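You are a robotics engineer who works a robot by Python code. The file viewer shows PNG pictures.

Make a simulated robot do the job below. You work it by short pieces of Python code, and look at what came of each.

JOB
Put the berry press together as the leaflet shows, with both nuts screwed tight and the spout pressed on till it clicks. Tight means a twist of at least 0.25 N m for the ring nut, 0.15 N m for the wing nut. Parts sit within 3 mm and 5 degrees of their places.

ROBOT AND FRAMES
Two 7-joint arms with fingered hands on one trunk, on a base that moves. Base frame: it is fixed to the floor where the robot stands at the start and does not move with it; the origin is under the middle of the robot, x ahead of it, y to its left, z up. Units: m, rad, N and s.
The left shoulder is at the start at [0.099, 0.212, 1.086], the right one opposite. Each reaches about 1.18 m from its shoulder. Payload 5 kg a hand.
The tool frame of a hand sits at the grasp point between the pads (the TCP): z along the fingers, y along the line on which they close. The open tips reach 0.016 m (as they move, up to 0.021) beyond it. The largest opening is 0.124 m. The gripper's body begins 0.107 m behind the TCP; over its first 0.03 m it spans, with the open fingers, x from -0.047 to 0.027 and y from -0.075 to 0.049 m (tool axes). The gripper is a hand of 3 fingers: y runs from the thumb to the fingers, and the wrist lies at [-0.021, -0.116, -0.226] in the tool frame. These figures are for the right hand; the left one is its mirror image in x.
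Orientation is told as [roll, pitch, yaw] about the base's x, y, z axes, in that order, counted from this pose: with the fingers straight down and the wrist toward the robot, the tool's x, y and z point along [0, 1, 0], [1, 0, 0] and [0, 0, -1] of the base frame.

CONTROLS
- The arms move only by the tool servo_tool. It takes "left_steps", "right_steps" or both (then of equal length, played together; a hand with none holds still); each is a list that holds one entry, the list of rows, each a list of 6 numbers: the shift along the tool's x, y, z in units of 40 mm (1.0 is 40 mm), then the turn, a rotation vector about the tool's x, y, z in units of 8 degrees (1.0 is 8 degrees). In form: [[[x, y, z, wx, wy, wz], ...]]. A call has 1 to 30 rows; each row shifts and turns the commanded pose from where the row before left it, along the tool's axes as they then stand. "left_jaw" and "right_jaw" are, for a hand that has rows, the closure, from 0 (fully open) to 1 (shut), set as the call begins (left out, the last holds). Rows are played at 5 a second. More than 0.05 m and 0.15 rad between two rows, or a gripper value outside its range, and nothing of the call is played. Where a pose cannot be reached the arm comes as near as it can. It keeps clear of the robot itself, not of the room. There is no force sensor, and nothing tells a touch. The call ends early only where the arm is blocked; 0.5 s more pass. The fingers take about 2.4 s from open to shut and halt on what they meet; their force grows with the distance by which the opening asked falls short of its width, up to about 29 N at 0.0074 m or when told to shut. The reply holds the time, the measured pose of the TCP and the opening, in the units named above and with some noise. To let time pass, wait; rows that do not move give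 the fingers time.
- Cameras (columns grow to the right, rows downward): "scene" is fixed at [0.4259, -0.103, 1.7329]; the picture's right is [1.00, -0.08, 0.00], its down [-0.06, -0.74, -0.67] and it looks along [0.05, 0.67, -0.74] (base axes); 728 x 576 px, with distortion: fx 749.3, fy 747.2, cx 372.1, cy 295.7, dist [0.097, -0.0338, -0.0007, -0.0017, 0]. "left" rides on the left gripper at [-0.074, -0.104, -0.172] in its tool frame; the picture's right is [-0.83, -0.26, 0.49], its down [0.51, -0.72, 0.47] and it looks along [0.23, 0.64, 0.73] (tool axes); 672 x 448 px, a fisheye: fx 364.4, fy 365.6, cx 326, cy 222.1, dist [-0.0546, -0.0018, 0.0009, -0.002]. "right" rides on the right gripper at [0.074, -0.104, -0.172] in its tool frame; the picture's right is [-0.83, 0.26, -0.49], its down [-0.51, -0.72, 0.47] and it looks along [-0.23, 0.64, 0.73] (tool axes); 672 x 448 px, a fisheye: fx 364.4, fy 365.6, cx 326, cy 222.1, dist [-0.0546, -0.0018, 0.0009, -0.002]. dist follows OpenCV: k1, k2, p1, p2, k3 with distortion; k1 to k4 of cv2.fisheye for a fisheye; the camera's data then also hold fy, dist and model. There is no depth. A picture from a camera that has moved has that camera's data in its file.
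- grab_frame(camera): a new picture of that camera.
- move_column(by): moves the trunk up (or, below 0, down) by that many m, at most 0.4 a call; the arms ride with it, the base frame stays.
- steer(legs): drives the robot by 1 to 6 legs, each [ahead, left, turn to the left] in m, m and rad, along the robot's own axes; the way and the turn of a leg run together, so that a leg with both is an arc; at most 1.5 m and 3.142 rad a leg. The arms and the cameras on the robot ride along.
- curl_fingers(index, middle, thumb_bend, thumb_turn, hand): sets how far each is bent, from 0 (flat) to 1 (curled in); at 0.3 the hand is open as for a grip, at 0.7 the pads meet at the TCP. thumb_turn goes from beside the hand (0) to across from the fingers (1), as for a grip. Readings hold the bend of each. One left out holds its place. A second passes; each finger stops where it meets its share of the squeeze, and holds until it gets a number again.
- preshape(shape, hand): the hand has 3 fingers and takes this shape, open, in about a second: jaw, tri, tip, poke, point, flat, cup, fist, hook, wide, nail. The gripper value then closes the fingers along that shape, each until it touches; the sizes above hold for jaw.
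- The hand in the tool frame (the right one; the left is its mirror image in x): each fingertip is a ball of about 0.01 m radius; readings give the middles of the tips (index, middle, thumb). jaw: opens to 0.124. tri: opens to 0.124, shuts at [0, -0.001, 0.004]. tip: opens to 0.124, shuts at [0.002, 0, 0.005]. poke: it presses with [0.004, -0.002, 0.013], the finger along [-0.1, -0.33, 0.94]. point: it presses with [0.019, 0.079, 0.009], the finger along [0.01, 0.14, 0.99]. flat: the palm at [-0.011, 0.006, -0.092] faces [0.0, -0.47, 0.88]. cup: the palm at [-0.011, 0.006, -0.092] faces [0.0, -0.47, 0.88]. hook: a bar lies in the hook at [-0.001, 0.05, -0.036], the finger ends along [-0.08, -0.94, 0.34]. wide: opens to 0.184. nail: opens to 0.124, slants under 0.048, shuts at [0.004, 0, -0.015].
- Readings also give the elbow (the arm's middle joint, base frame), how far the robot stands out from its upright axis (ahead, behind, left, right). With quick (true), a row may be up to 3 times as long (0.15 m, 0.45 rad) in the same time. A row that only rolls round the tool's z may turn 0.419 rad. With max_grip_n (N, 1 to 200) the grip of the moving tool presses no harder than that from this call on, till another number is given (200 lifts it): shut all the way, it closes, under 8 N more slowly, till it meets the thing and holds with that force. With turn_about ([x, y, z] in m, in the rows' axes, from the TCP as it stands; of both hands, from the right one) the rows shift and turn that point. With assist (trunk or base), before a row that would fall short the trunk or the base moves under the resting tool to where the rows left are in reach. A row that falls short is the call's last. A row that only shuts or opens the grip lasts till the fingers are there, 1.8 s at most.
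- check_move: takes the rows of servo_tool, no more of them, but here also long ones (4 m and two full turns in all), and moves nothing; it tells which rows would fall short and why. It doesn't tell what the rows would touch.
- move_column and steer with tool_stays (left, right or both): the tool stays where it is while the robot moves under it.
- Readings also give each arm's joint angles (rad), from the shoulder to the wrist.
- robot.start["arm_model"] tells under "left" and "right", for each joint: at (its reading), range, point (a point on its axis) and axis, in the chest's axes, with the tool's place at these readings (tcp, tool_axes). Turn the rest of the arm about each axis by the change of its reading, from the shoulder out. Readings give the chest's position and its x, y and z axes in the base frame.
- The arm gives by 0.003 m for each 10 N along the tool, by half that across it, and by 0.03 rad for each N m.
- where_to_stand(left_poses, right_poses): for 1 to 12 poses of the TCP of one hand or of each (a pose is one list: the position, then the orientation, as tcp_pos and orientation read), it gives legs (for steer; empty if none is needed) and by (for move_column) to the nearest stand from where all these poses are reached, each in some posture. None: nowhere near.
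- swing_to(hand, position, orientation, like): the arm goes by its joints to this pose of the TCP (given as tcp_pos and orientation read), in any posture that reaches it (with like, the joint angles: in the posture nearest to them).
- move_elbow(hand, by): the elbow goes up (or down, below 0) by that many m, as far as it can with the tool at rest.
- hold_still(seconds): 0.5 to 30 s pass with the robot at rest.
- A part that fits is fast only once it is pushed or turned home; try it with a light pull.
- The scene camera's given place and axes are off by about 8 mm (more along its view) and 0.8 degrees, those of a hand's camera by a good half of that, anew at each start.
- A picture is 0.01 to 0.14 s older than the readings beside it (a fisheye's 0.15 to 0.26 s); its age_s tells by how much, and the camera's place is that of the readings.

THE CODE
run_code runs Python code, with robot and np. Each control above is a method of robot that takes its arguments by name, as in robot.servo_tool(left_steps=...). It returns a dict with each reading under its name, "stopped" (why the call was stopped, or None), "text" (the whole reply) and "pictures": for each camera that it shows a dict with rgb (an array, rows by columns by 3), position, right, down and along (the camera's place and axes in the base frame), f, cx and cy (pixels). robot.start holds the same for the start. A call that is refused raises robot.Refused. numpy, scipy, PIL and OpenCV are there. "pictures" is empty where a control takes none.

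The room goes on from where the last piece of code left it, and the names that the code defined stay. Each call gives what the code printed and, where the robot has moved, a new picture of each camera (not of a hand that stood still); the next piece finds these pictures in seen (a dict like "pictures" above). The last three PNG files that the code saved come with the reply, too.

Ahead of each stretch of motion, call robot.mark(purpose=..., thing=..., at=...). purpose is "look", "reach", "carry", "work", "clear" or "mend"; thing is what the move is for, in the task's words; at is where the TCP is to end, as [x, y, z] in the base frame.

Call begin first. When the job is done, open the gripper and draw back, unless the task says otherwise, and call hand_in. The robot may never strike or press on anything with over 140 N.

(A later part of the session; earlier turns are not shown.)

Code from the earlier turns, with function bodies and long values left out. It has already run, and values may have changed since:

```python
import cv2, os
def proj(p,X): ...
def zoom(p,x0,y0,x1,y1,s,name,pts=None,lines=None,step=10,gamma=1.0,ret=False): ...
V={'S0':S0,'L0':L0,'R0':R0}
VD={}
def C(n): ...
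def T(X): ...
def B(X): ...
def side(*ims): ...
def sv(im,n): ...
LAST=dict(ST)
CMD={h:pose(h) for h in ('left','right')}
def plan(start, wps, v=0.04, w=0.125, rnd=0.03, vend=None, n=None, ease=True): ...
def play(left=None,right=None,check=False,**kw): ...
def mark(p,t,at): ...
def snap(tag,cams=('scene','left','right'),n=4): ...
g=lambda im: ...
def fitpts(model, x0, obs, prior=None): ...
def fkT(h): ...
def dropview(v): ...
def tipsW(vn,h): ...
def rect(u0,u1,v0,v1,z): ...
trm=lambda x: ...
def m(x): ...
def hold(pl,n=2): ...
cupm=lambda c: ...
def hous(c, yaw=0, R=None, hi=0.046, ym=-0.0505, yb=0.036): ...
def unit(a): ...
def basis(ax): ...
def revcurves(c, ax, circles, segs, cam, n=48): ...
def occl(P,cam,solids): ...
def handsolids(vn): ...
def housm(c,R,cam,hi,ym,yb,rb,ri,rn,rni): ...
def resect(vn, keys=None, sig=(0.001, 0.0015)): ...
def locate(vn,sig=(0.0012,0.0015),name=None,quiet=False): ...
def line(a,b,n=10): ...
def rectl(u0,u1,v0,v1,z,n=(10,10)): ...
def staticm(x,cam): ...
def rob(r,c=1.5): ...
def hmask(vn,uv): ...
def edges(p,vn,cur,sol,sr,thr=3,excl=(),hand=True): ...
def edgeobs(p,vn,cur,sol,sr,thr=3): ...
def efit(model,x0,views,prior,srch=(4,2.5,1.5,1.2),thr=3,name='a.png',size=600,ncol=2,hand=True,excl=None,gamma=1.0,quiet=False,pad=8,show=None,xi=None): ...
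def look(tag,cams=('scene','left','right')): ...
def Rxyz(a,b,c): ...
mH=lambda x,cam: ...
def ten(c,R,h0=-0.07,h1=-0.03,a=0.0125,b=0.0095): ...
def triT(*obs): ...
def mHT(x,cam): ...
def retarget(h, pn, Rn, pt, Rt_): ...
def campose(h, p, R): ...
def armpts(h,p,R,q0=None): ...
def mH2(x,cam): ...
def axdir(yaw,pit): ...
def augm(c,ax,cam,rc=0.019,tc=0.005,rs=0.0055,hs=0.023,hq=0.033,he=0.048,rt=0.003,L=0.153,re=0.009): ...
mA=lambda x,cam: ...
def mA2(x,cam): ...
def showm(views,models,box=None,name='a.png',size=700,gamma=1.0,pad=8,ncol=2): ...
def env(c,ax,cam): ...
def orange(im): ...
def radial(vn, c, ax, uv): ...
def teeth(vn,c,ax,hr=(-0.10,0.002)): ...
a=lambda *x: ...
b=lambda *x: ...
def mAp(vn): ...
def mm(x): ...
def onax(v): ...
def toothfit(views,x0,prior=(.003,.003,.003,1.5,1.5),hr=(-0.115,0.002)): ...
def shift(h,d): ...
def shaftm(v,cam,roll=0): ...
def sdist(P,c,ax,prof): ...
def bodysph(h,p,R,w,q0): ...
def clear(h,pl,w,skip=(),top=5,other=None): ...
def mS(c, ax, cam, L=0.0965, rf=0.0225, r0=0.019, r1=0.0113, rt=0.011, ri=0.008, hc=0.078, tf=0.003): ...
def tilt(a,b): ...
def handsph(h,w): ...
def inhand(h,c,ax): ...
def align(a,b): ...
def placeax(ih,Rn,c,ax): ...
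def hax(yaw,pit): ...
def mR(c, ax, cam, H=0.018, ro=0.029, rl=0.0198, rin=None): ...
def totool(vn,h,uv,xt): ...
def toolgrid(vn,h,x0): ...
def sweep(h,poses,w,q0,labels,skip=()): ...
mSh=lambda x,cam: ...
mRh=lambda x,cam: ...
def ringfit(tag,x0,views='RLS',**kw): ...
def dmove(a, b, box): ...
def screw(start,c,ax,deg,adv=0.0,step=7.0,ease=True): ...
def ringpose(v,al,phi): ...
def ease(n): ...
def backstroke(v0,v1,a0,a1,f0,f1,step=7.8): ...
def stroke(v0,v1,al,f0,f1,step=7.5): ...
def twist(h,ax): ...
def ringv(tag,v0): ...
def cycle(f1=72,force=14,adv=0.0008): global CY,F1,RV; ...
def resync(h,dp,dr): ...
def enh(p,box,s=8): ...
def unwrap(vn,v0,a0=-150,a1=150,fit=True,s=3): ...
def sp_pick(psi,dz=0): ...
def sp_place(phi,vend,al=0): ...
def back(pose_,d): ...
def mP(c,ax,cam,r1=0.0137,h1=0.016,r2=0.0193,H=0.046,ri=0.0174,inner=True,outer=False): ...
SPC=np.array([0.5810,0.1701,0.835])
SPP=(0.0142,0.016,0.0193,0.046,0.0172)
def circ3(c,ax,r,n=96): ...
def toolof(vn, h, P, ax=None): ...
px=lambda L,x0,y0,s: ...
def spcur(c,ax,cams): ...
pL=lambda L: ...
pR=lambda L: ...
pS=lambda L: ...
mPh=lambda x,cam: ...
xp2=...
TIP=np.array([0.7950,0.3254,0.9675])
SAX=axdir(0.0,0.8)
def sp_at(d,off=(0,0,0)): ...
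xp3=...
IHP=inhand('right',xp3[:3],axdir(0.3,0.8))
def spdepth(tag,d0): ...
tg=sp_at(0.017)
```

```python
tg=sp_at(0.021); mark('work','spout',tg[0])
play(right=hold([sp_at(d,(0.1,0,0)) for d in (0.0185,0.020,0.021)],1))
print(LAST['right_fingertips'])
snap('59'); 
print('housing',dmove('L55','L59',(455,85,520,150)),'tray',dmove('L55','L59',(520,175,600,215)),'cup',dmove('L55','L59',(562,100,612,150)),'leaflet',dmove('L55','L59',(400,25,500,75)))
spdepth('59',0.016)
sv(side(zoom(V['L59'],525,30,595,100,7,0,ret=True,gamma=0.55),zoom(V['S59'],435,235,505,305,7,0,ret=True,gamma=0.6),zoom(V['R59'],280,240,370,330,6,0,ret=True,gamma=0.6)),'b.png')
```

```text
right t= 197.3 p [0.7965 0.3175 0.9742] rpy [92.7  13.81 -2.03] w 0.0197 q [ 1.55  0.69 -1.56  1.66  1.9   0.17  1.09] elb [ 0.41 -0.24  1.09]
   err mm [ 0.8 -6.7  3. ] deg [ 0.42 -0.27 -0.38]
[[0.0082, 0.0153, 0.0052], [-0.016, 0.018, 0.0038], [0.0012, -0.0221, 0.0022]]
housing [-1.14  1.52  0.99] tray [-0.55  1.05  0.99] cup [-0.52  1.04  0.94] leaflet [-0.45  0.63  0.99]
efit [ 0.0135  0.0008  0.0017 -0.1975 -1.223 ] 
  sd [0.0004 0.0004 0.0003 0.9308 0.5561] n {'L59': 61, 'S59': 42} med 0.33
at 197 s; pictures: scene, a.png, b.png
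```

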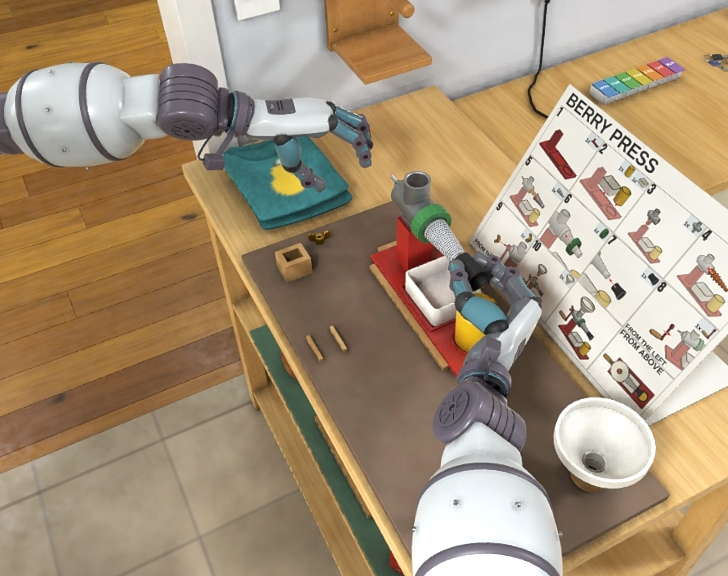

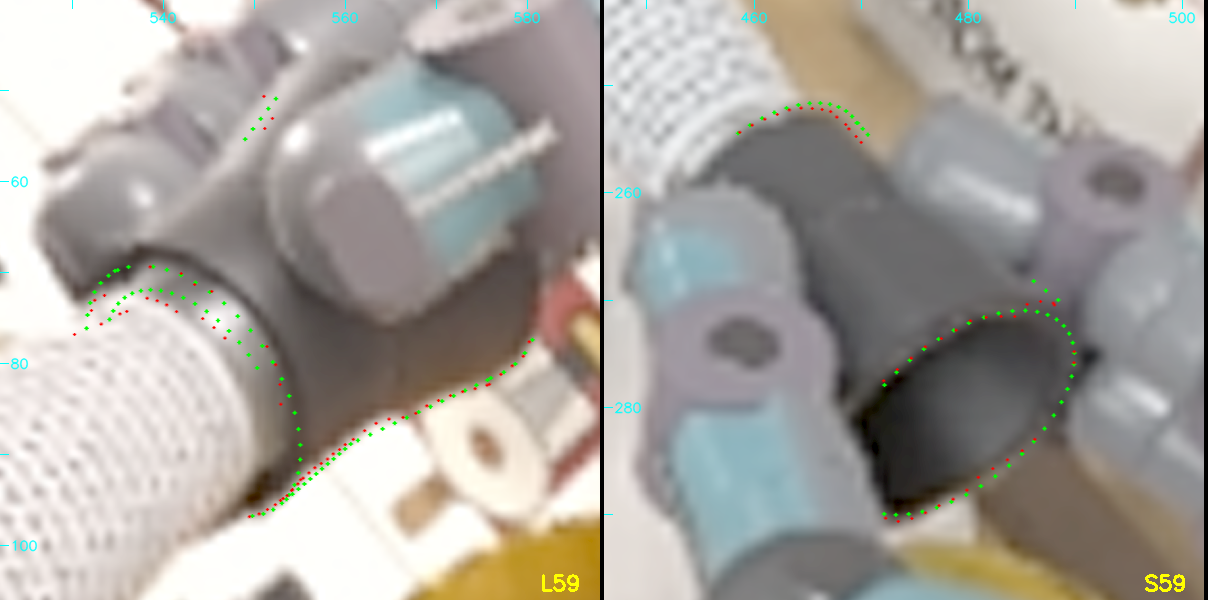

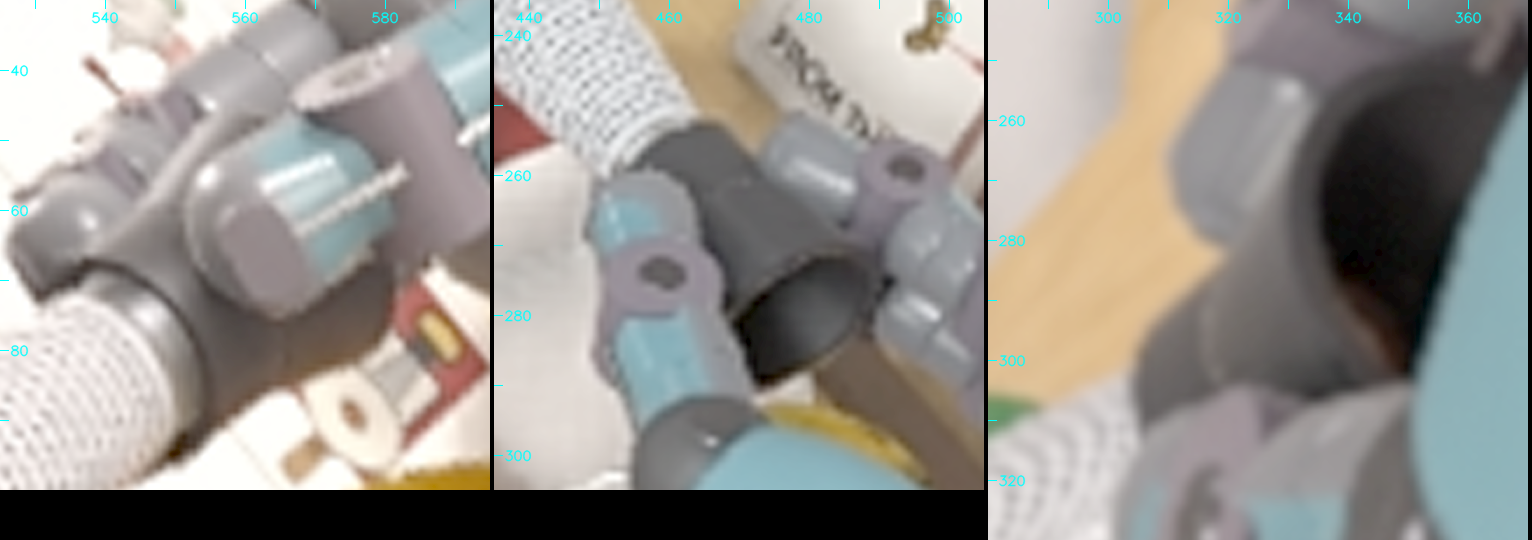

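```python
def stretch(im,lo,hi): return np.clip((im.astype(float)-lo)/(hi-lo)*255,0,255).astype(np.uint8)
a=zoom(stretch(V['L55']['rgb'],0,45),545,48,577,82,18,0,ret=True)
b=zoom(stretch(V['R2']['rgb'],0,70),92,240,140,300,10,0,ret=True)
c_=zoom(stretch(V['R3']['rgb'],0,70),92,180,146,240,9,0,ret=True)
sv(side(a,b,c_),'a.png')
# leaflet rectified
lo=np.array([0.915,0,0.831]); lu=np.array([0.5,0,0.866])
def leaf(vn,v0,v1,s0,s1,res=0.00012):
    vv=np.arange(v1,v0,-res); ss=np.arange(s1,s0,-res)
    P=lo+vv[None,:,None]*np.array([0,1,0])+ss[:,None,None]*lu
    uv=proj(C(vn),B(P.reshape(-1,3))).reshape(len(ss),len(vv),2).astype(np.float32)
    return cv2.remap(V[vn]['rgb'],uv[...,0],uv[...,1],cv2.INTER_CUBIC)
L=[]
cc=lo+[0,0.17,0]+lu*0.06
for k in V:
    p=C(k); uv=proj(p,B(cc))[0]; cam=T(p['position']); d=np.linalg.norm(cam-cc); H_,W_=p['rgb'].shape[:2]
    if 20<uv[0]<W_-20 and 20<uv[1]<H_-20 and (B(cc)-p['position'])@p['along']>0 and hmask(k,uv[None])[0]: L.append((round(d/p['f']/np.sqrt(abs(unit(cam-cc)@[-0.866,0,0.5]))*1000,2),k,uv.round(0)))
L=sorted(L,key=lambda x:x[0]); print(L[:12])
ims=[leaf(k,0.07,0.28,0.0,0.11,0.0003) for _,k,_ in L[:6]]
sv(np.vstack([side(*ims[i:i+2]) for i in (0,2,4)]),'b.png')
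```

```text
[(np.float64(0.76), 'R34', array([396., 171.])), (np.float64(0.83), 'R56', array([516.,  72.])), (np.float64(0.83), 'R57', array([521.,  62.])), (np.float64(0.83), 'R58', array([526.,  56.])), (np.float64(0.83), 'R59', array([528.,  59.])), (np.float64(0.86), 'R55', array([511.,  90.])), (np.float64(0.88), 'R29', array([524.,  48.])), (np.float64(0.88), 'R31', array([525.,  48.])), (np.float64(0.89), 'R28', array([509.,  67.])), (np.float64(0.9), 'R35', array([524., 114.])), (np.float64(0.95), 'R36', array([607.,  79.])), (np.float64(0.97), 'R37', array([617.,  69.]))]
at 197 s; pictures: a.png, b.png
```

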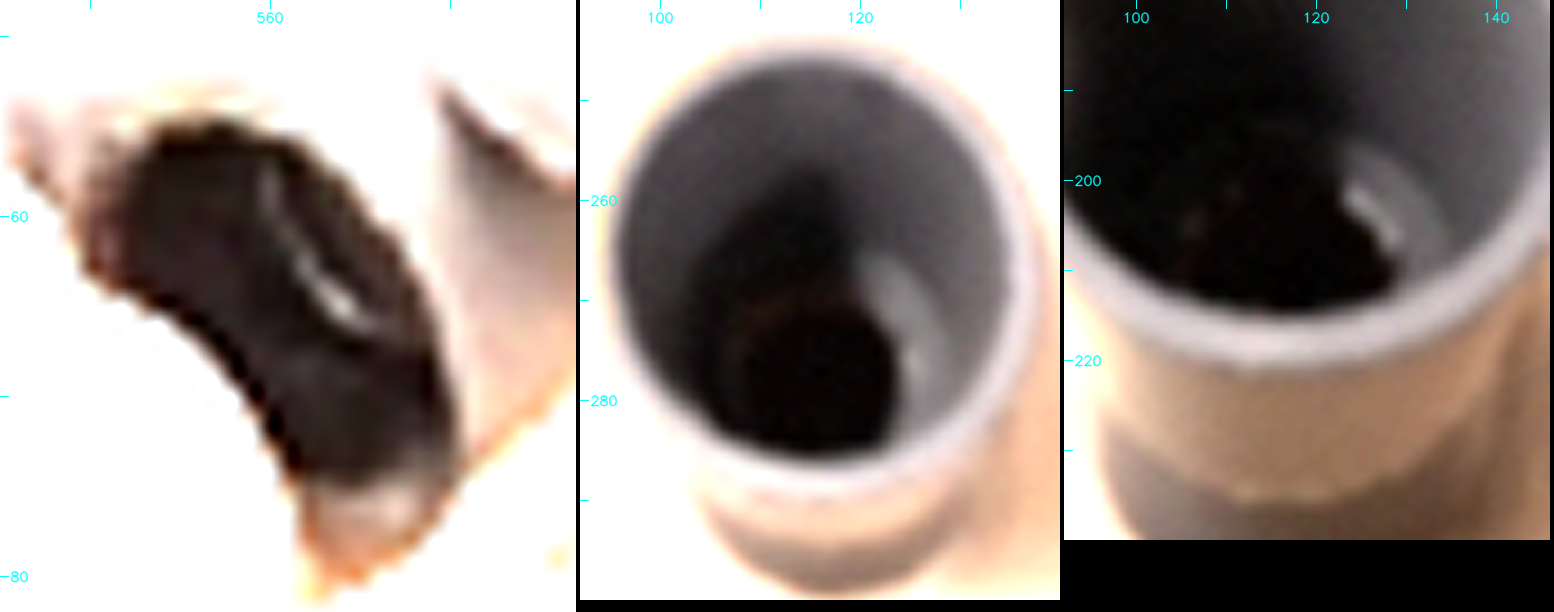

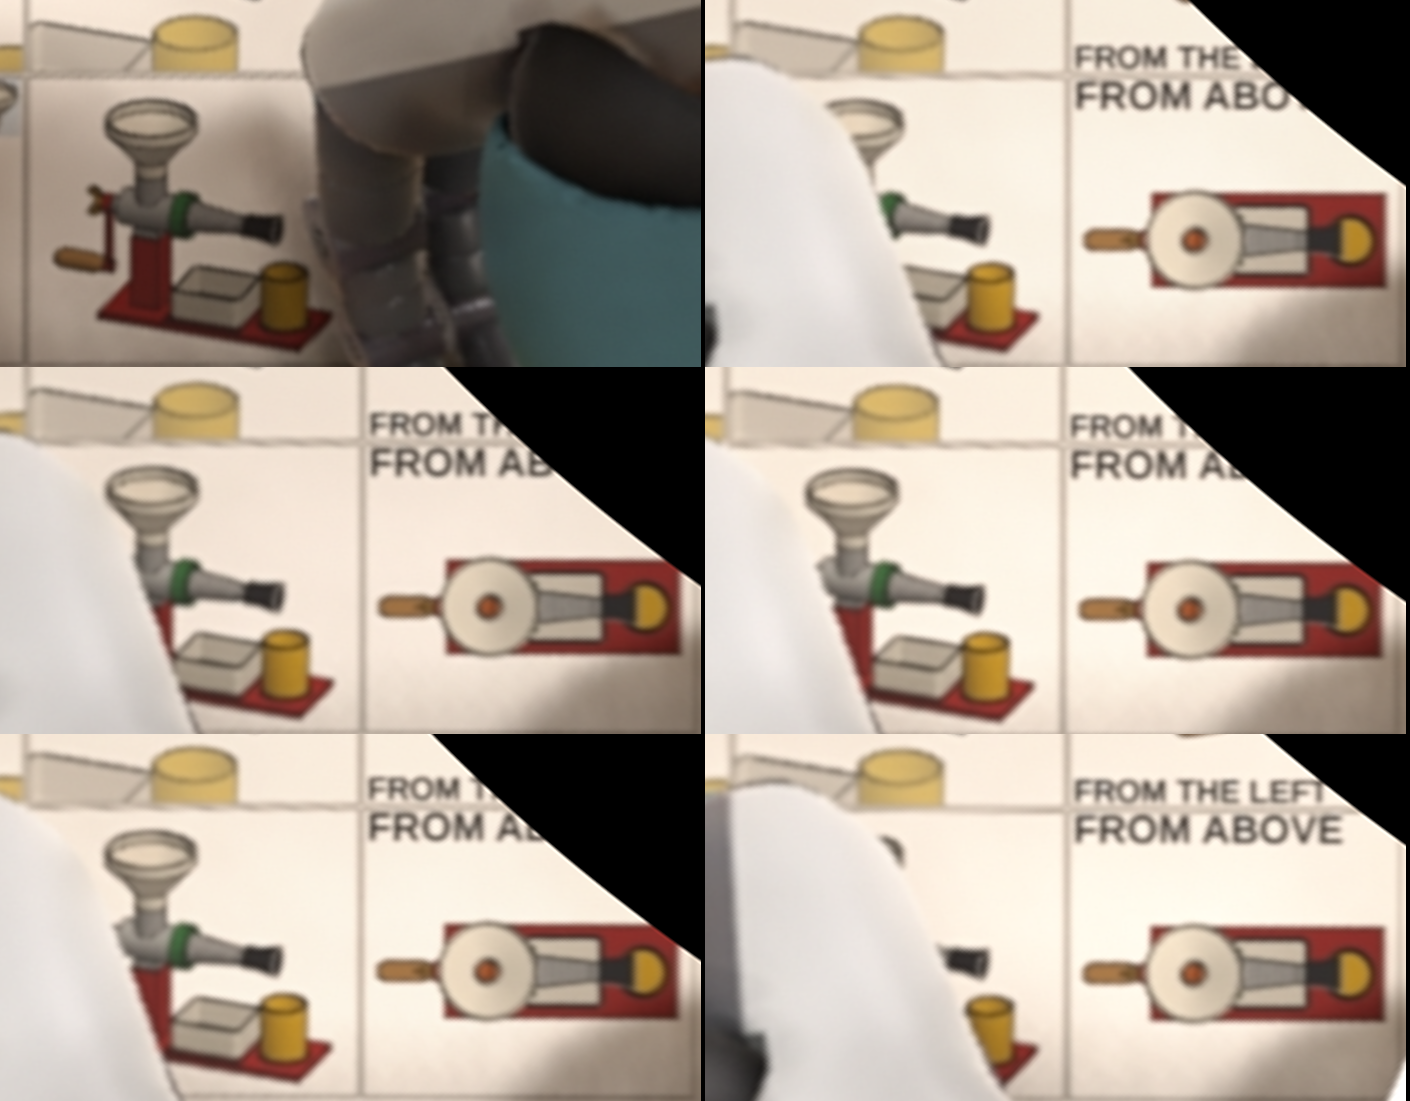

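```python
p3=lambda L:px([(a-1064,b) for a,b in L],92,180,9); p2=lambda L:px([(a-580,b) for a,b in L],92,240,10)
Z=np.array([0,0,1.])
c3=efit(lambda y,cam:mP(np.array(y[:3]),Z,cam,*SPP),SPC,['R3'],[.003,.003,.002],name=None)
c2=efit(lambda y,cam:mP(np.array(y[:3]),Z,cam,*SPP),SPC,['R2'],[.003,.003,.002],name=None)
print('junction'); fitpts(lambda x:{'j':circ3(c3+Z*x[0],Z,0.0142)},[0.016],[('R3','j',p3([(1120,455),(1170,485),(1230,500),(1300,500),(1370,480),(1440,445)]))],[.01])
print('top outer'); fitpts(lambda x:{'a':circ3(c3+Z*x[0],Z,x[1]),'b':circ3(c2+Z*x[0],Z,x[1])},[0.016,0.012],[('R3','a',p3([(1350,145),(1400,165),(1435,205),(1452,250)])),('R2','b',p2([(870,252),(910,275),(940,320),(952,370),(945,420)]))],[.01,.003])
print('top inner'); fitpts(lambda x:{'a':circ3(c3+Z*x[0],Z,x[1])},[0.016,0.0085],[('R3','a',p3([(1350,180),(1385,200),(1405,235)]))],[.01,.001])
print('low inner'); fitpts(lambda x:{'a':circ3(c3+Z*x[0],Z,x[1]),'b':circ3(c2+Z*x[0],Z,x[1])},[0.014,0.0085],[('R3','a',p3([(1345,205),(1375,225),(1397,255)])),('R2','b',p2([(865,305),(890,335),(900,380),(897,430)]))],[.01,.003])
ax=hax(xp2[3],xp2[4])
print('L55 arc'); fitpts(lambda x:{'a':circ3(xp2[:3]+ax*x[0],ax,x[1])},[0.014,0.0085],[('L55','a',px([(268,175),(280,230),(310,275),(345,305),(375,322)],545,48,18))],[.01,.001])
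im=np.mean([leaf(k,0.07,0.18,0.02,0.055,0.00008).astype(float) for k in ['R56']],0).astype(np.uint8)
sv(np.vstack([leaf(k,0.07,0.18,0.02,0.055,0.00008) for k in ['R56','R55']]),'b.png')
```

```text
efit [0.5808 0.1686 0.8389] 
  sd [0.0003 0.0004 0.0009] n {'R3': 78} med 0.27
efit [0.58   0.1714 0.8336] 
  sd [0.0003 0.0005 0.0015] n {'R2': 86} med 0.17
junction
fit [0.0158] sd [0.0003] rms 1.06
top outer
fit [0.0163 0.0125] sd [0.0007 0.0003] rms 0.6
top inner
fit [0.0183 0.0088] sd [0.0015 0.0006] rms 0.21
low inner
fit [0.0162 0.0082] sd [0.0007 0.0002] rms 0.29
L55 arc
fit [0.0145 0.0084] sd [0.0012 0.0009] rms 0.21
at 197 s; pictures: b.png
```

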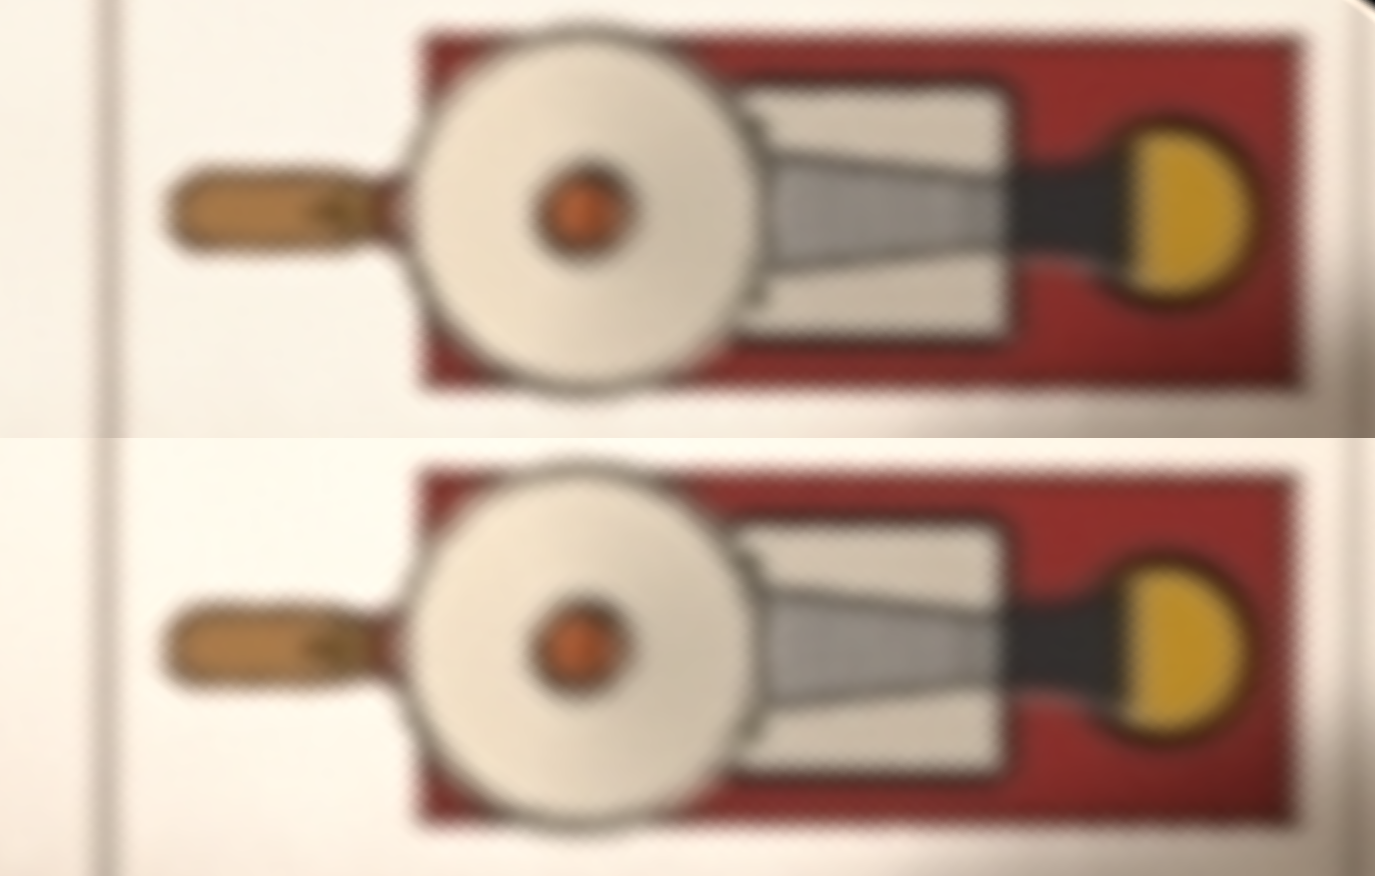

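```python
def gapprof(tag):
    # brightness along the collar, from the cone onto the spout, in the resting left camera and the scene camera
    out=[]
    for k,angs in (('L',(-95,-80,-65,-50)),('S',(-40,-25,-10,5))):
        vn=k+tag; 
        if k=='L': VD[vn]=VD['L55']
        ds=np.arange(0.030,0.002,-0.0002); A=np.radians(angs)
        P=TIP+ds[:,None,None]*SAX+0.0112*np.stack([np.sin(A),0*A,np.cos(A)],1)[None]
        uv=proj(C(vn),B(P.reshape(-1,3))).reshape(len(ds),len(A),2).astype(np.float32)
        g=cv2.remap(V[vn]['rgb'].astype(np.float32).mean(2),uv[...,0],uv[...,1],cv2.INTER_CUBIC).mean(1); out.append(g)
    return ds,out
tg=sp_at(0.024); mark('work','spout',tg[0])
play(right=hold([sp_at(d,(0.1,0,0)) for d in (0.0225,0.024)],1),right_jaw=1.0,max_grip_n=26)
print(LAST['right_fingertips'])
snap('60'); 
print('housing',dmove('L55','L60',(455,85,520,150)),'tray',dmove('L55','L60',(520,175,600,215)),'leaflet',dmove('L55','L60',(400,25,500,75)))
sv(np.vstack([side(*[zoom(V['L'+t],525,55,570,105,9,0,ret=True,gamma=0.7) for t in ('58','59','60')]),side(*[zoom(V['S'+t],440,240,485,290,9,0,ret=True,gamma=0.7) for t in ('58','59','60')])]),'b.png')
```

```text
right t= 198.1 p [0.7979 0.3198 0.9748] rpy [92.7  13.81 -2.03] w 0.0183 q [ 1.55  0.69 -1.56  1.66  1.91  0.18  1.09] elb [ 0.42 -0.24  1.09]
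   err mm [ 2.2 -7.5  3.6] deg [ 0.42 -0.27 -0.38]
[[0.01, 0.0132, 0.0039], [-0.0148, 0.0178, 0.0043], [0.0018, -0.0211, 0.0028]]
housing [-2.07  2.13  0.99] tray [-0.81  1.28  1.  ] leaflet [-0.56  0.81  1.  ]
at 198 s; pictures: scene, b.png
```

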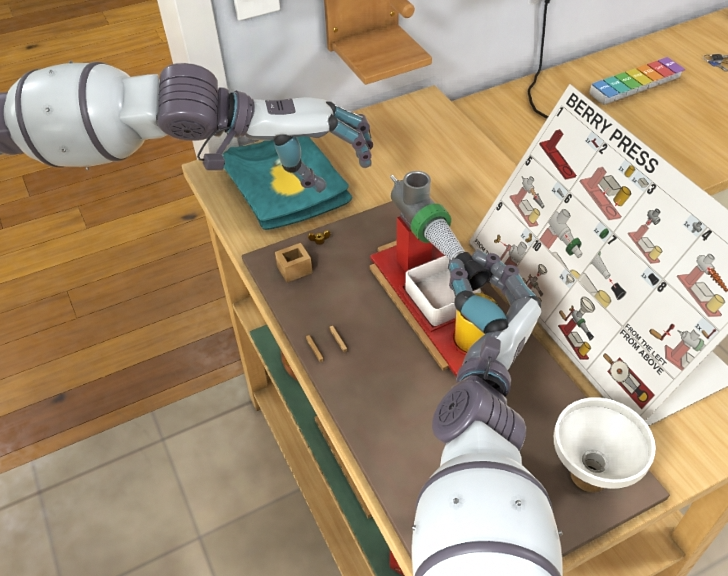

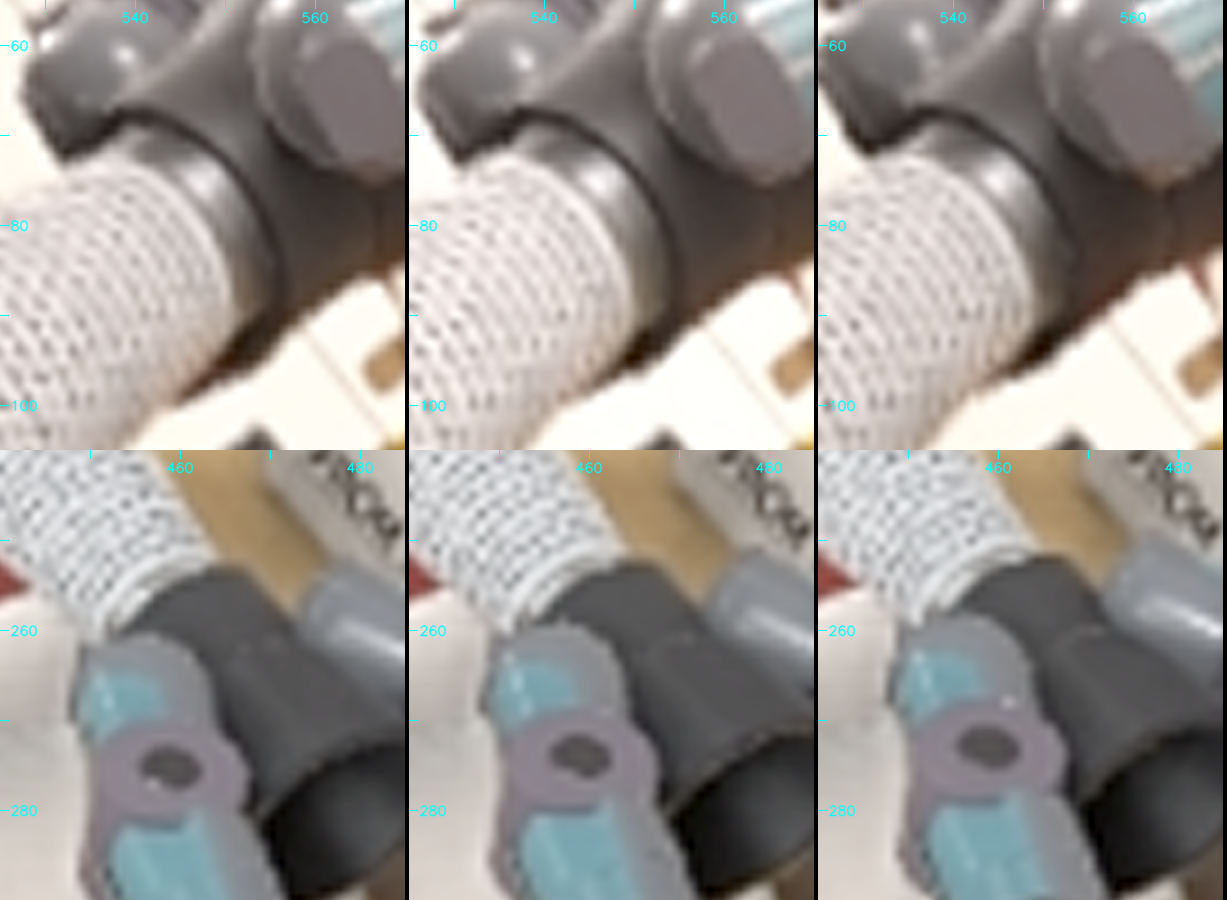

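```python
tg=sp_at(0.0125); mark('work','spout',tg[0])
play(right=hold([sp_at(d,(0.1,0,0)) for d in (0.020,0.016,0.0135,0.0125)],1))
print(LAST['right_fingertips'],((fkT('right')[0]-CMD['right'][0])*1000).round(1))
snap('61'); 
print('housing',dmove('L55','L61',(455,85,520,150)),'tray',dmove('L55','L61',(520,175,600,215)),'leaflet',dmove('L55','L61',(400,25,500,75)))
sv(np.vstack([side(*[zoom(V['L'+t],525,55,570,105,9,0,ret=True,gamma=0.7) for t in ('58','60','61')]),side(*[zoom(V['S'+t],440,240,485,290,9,0,ret=True,gamma=0.7) for t in ('58','60','61')])]),'b.png')
```

```text
right t= 199.1 p [0.7966 0.3171 0.9742] rpy [92.48 13.64 -1.8 ] w 0.0182 q [ 1.52  0.69 -1.52  1.66  1.87  0.15  1.11] elb [ 0.41 -0.25  1.08]
   err mm [1.  1.4 3.1] deg [ 0.19 -0.43 -0.1 ]
[[0.0083, 0.0137, 0.0037], [-0.0155, 0.0196, 0.0046], [-0.0004, -0.0205, 0.0026]] [ 1.  -0.   1.8]
housing [ 0.72 -0.01  1.  ] tray [ 0.43 -0.21  1.  ] leaflet [0.51 0.04 1.  ]
at 199 s; pictures: scene, b.png
```

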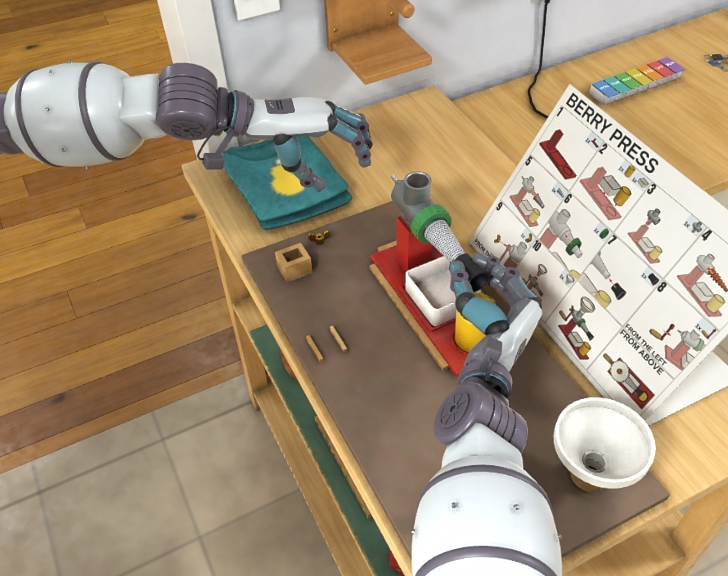

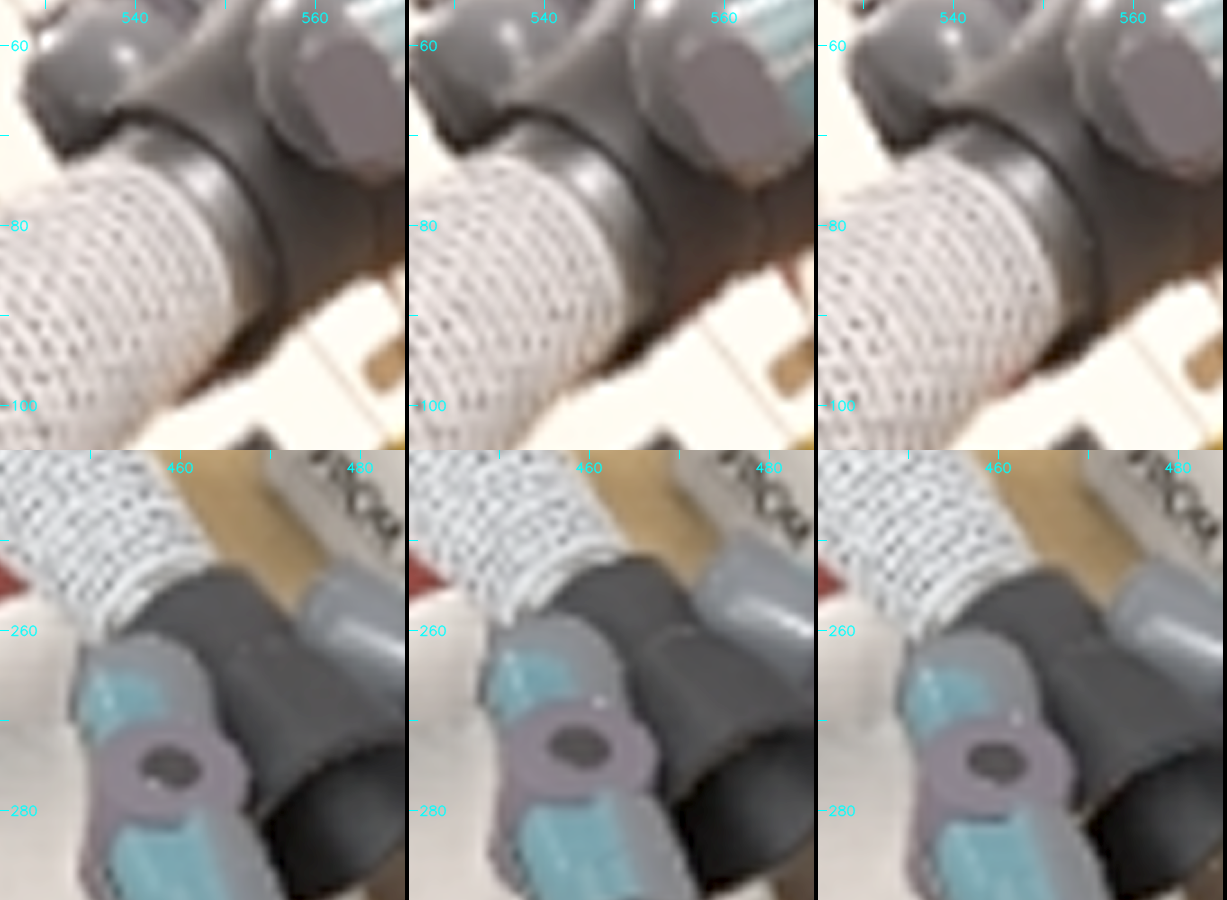

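```python
tg=sp_at(0.0115,(0.5,0,2.2)); mark('work','spout',tg[0])
play(right=hold([tg],1))
print(LAST['right_fingertips'],((fkT('right')[0]-CMD['right'][0])*1000).round(1))
snap('62'); 
print('housing',dmove('L55','L62',(455,85,520,150)),'tray',dmove('L55','L62',(520,175,600,215)),'leaflet',dmove('L55','L62',(400,25,500,75)))
sv(np.vstack([side(*[zoom(V['L'+t],525,55,570,105,9,0,ret=True,gamma=0.7) for t in ('60','61','62')]),side(*[zoom(V['S'+t],440,240,485,290,9,0,ret=True,gamma=0.7) for t in ('60','61','62')])]),'b.png')
```

```text
right t= 199.7 p [0.7967 0.317  0.9747] rpy [92.48 13.75 -1.8 ] w 0.0182 q [ 1.53  0.69 -1.53  1.66  1.87  0.15  1.11] elb [ 0.41 -0.24  1.08]
   err mm [0.6 2.3 1.4] deg [ 0.19 -0.32 -0.1 ]
[[0.0083, 0.0137, 0.0037], [-0.0155, 0.0196, 0.0046], [-0.0004, -0.0205, 0.0026]] [-0.7  2.4  0.8]
housing [ 0.69 -0.46  1.  ] tray [ 0.31 -0.47  1.  ] leaflet [ 0.34 -0.16  1.  ]
at 200 s; pictures: scene, b.png
```

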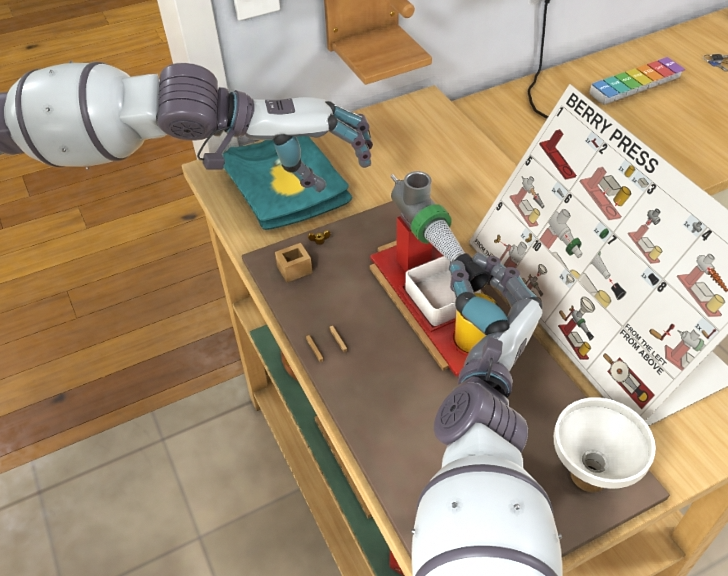

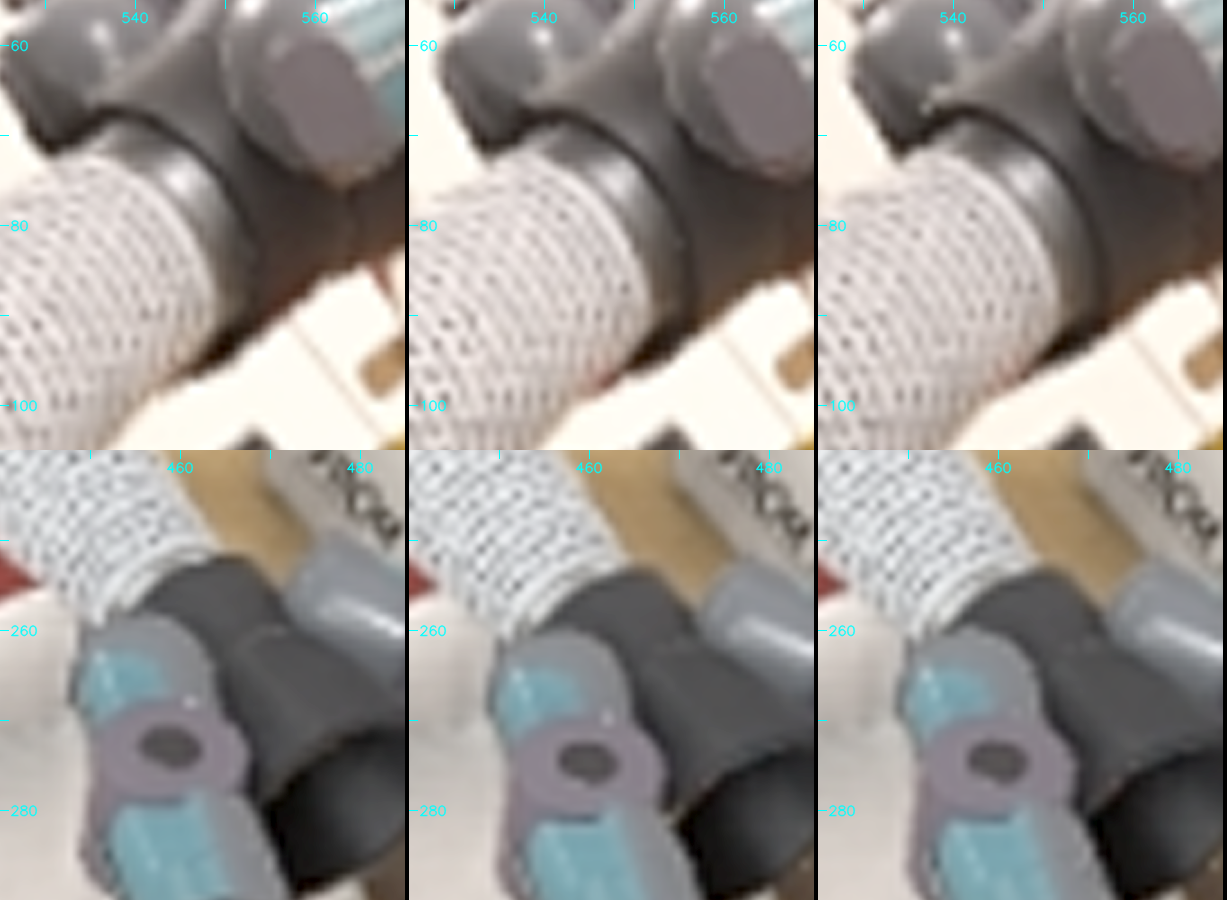

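```python
def views_of(c,n=12,kinds='LR'):
    L=[]
    for k in V:
        if k[0] not in kinds: continue
        p=C(k); uv=proj(p,B(c))[0]; d=np.linalg.norm(T(p['position'])-c); H_,W_=p['rgb'].shape[:2]
        if 15<uv[0]<W_-15 and 15<uv[1]<H_-15 and (B(c)-p['position'])@p['along']>0 and hmask(k,uv[None])[0]: L.append((round(d,3),k,tuple(uv.round(0).astype(int).tolist()),round(np.degrees(np.arcsin((T(p['position'])-c)[2]/d)))))
    return sorted(L)[:n]
def crops(ks,c,half,size=480,gamma=0.8,ncol=3,name='a.png'):
    ims=[]
    for k in ks:
        p=C(k); uv=proj(p,B(c))[0].round(); d=np.linalg.norm(T(p['position'])-c); hw=int(half/d*p['f']); s=max(1,size//(2*hw)); hw=size//(2*s)
        im=zoom(V[k],uv[0]-hw,uv[1]-hw,uv[0]+hw,uv[1]+hw,s,0,ret=True,gamma=gamma); im=np.pad(im,((0,size-im.shape[0]),(0,size-im.shape[1]),(0,0))); cv2.putText(im,k,(size-70,size-10),0,0.7,(255,255,0),2); ims.append(im); print(k,'origin',uv-hw,'scale',s)
    while len(ims)>ncol and len(ims)%ncol: ims.append(np.zeros_like(ims[0]))
    sv(np.vstack([side(*ims[i:i+ncol]) for i in range(0,len(ims),ncol)]),name)
hub=np.array([0.636,-0.0003,0.845])
print([(float(a),b,c,d) for a,b,c,d in views_of(hub,20)])
crops(['R53','R52','R2','R3','R5','S0'],np.array([0.62,0.035,0.855]),0.075)
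```

```text
[(0.334, 'R54', (497, 389), 34), (0.336, 'R53', (496, 387), 34), (0.355, 'R52', (453, 406), 41), (0.485, 'R11', (496, 393), 35), (0.485, 'R12', (496, 394), 35), (0.485, 'R13', (496, 394), 35), (0.485, 'R14', (496, 394), 35), (0.485, 'R15', (496, 394), 35), (0.486, 'R16', (496, 394), 35), (0.486, 'R17', (496, 394), 35), (0.495, 'R0', (78, 287), 70), (0.496, 'R1', (76, 285), 70), (0.549, 'L1', (606, 135), 47), (0.552, 'L0', (607, 134), 47)]
R53 origin [360. 256.] scale 2
R52 origin [313. 277.] scale 2
R2 origin [ -1. 327.] scale 2
R3 origin [-124.  230.] scale 1
R5 origin [-37. 169.] scale 1
S0 origin [405. 474.] scale 4
at 200 s; pictures: a.png
```

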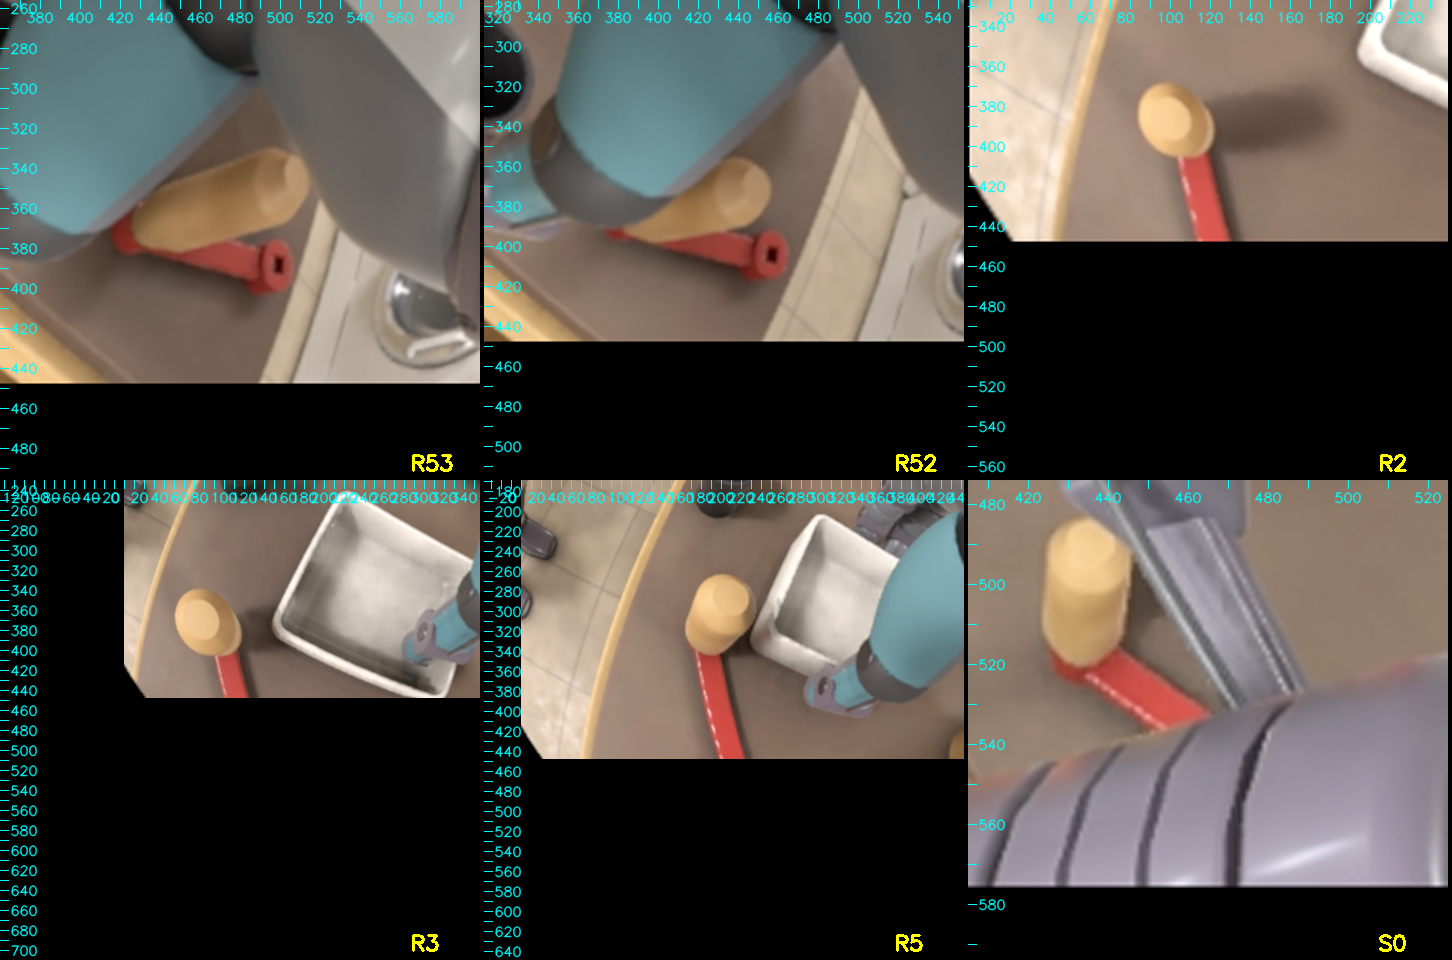

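```python
snap('52s',('scene',),n=2)
a=zoom(V['R53'],405,320,525,415,7,0,ret=True,gamma=0.8); b=zoom(V['R52'],420,375,480,430,10,0,ret=True,gamma=0.8)
sv(side(a,b),'a.png')
sv(side(zoom(V['S52'],450,520,520,576,10,0,ret=True),zoom(V['R0'],40,220,130,310,7,0,ret=True)),'b.png')
sv(side(leaf('R52',0.07,0.18,0.09,0.19,0.00015),leaf('R53',0.07,0.18,0.09,0.19,0.00015)),'c.png')
```

```text
at 200 s; pictures: a.png, b.png, c.png
```

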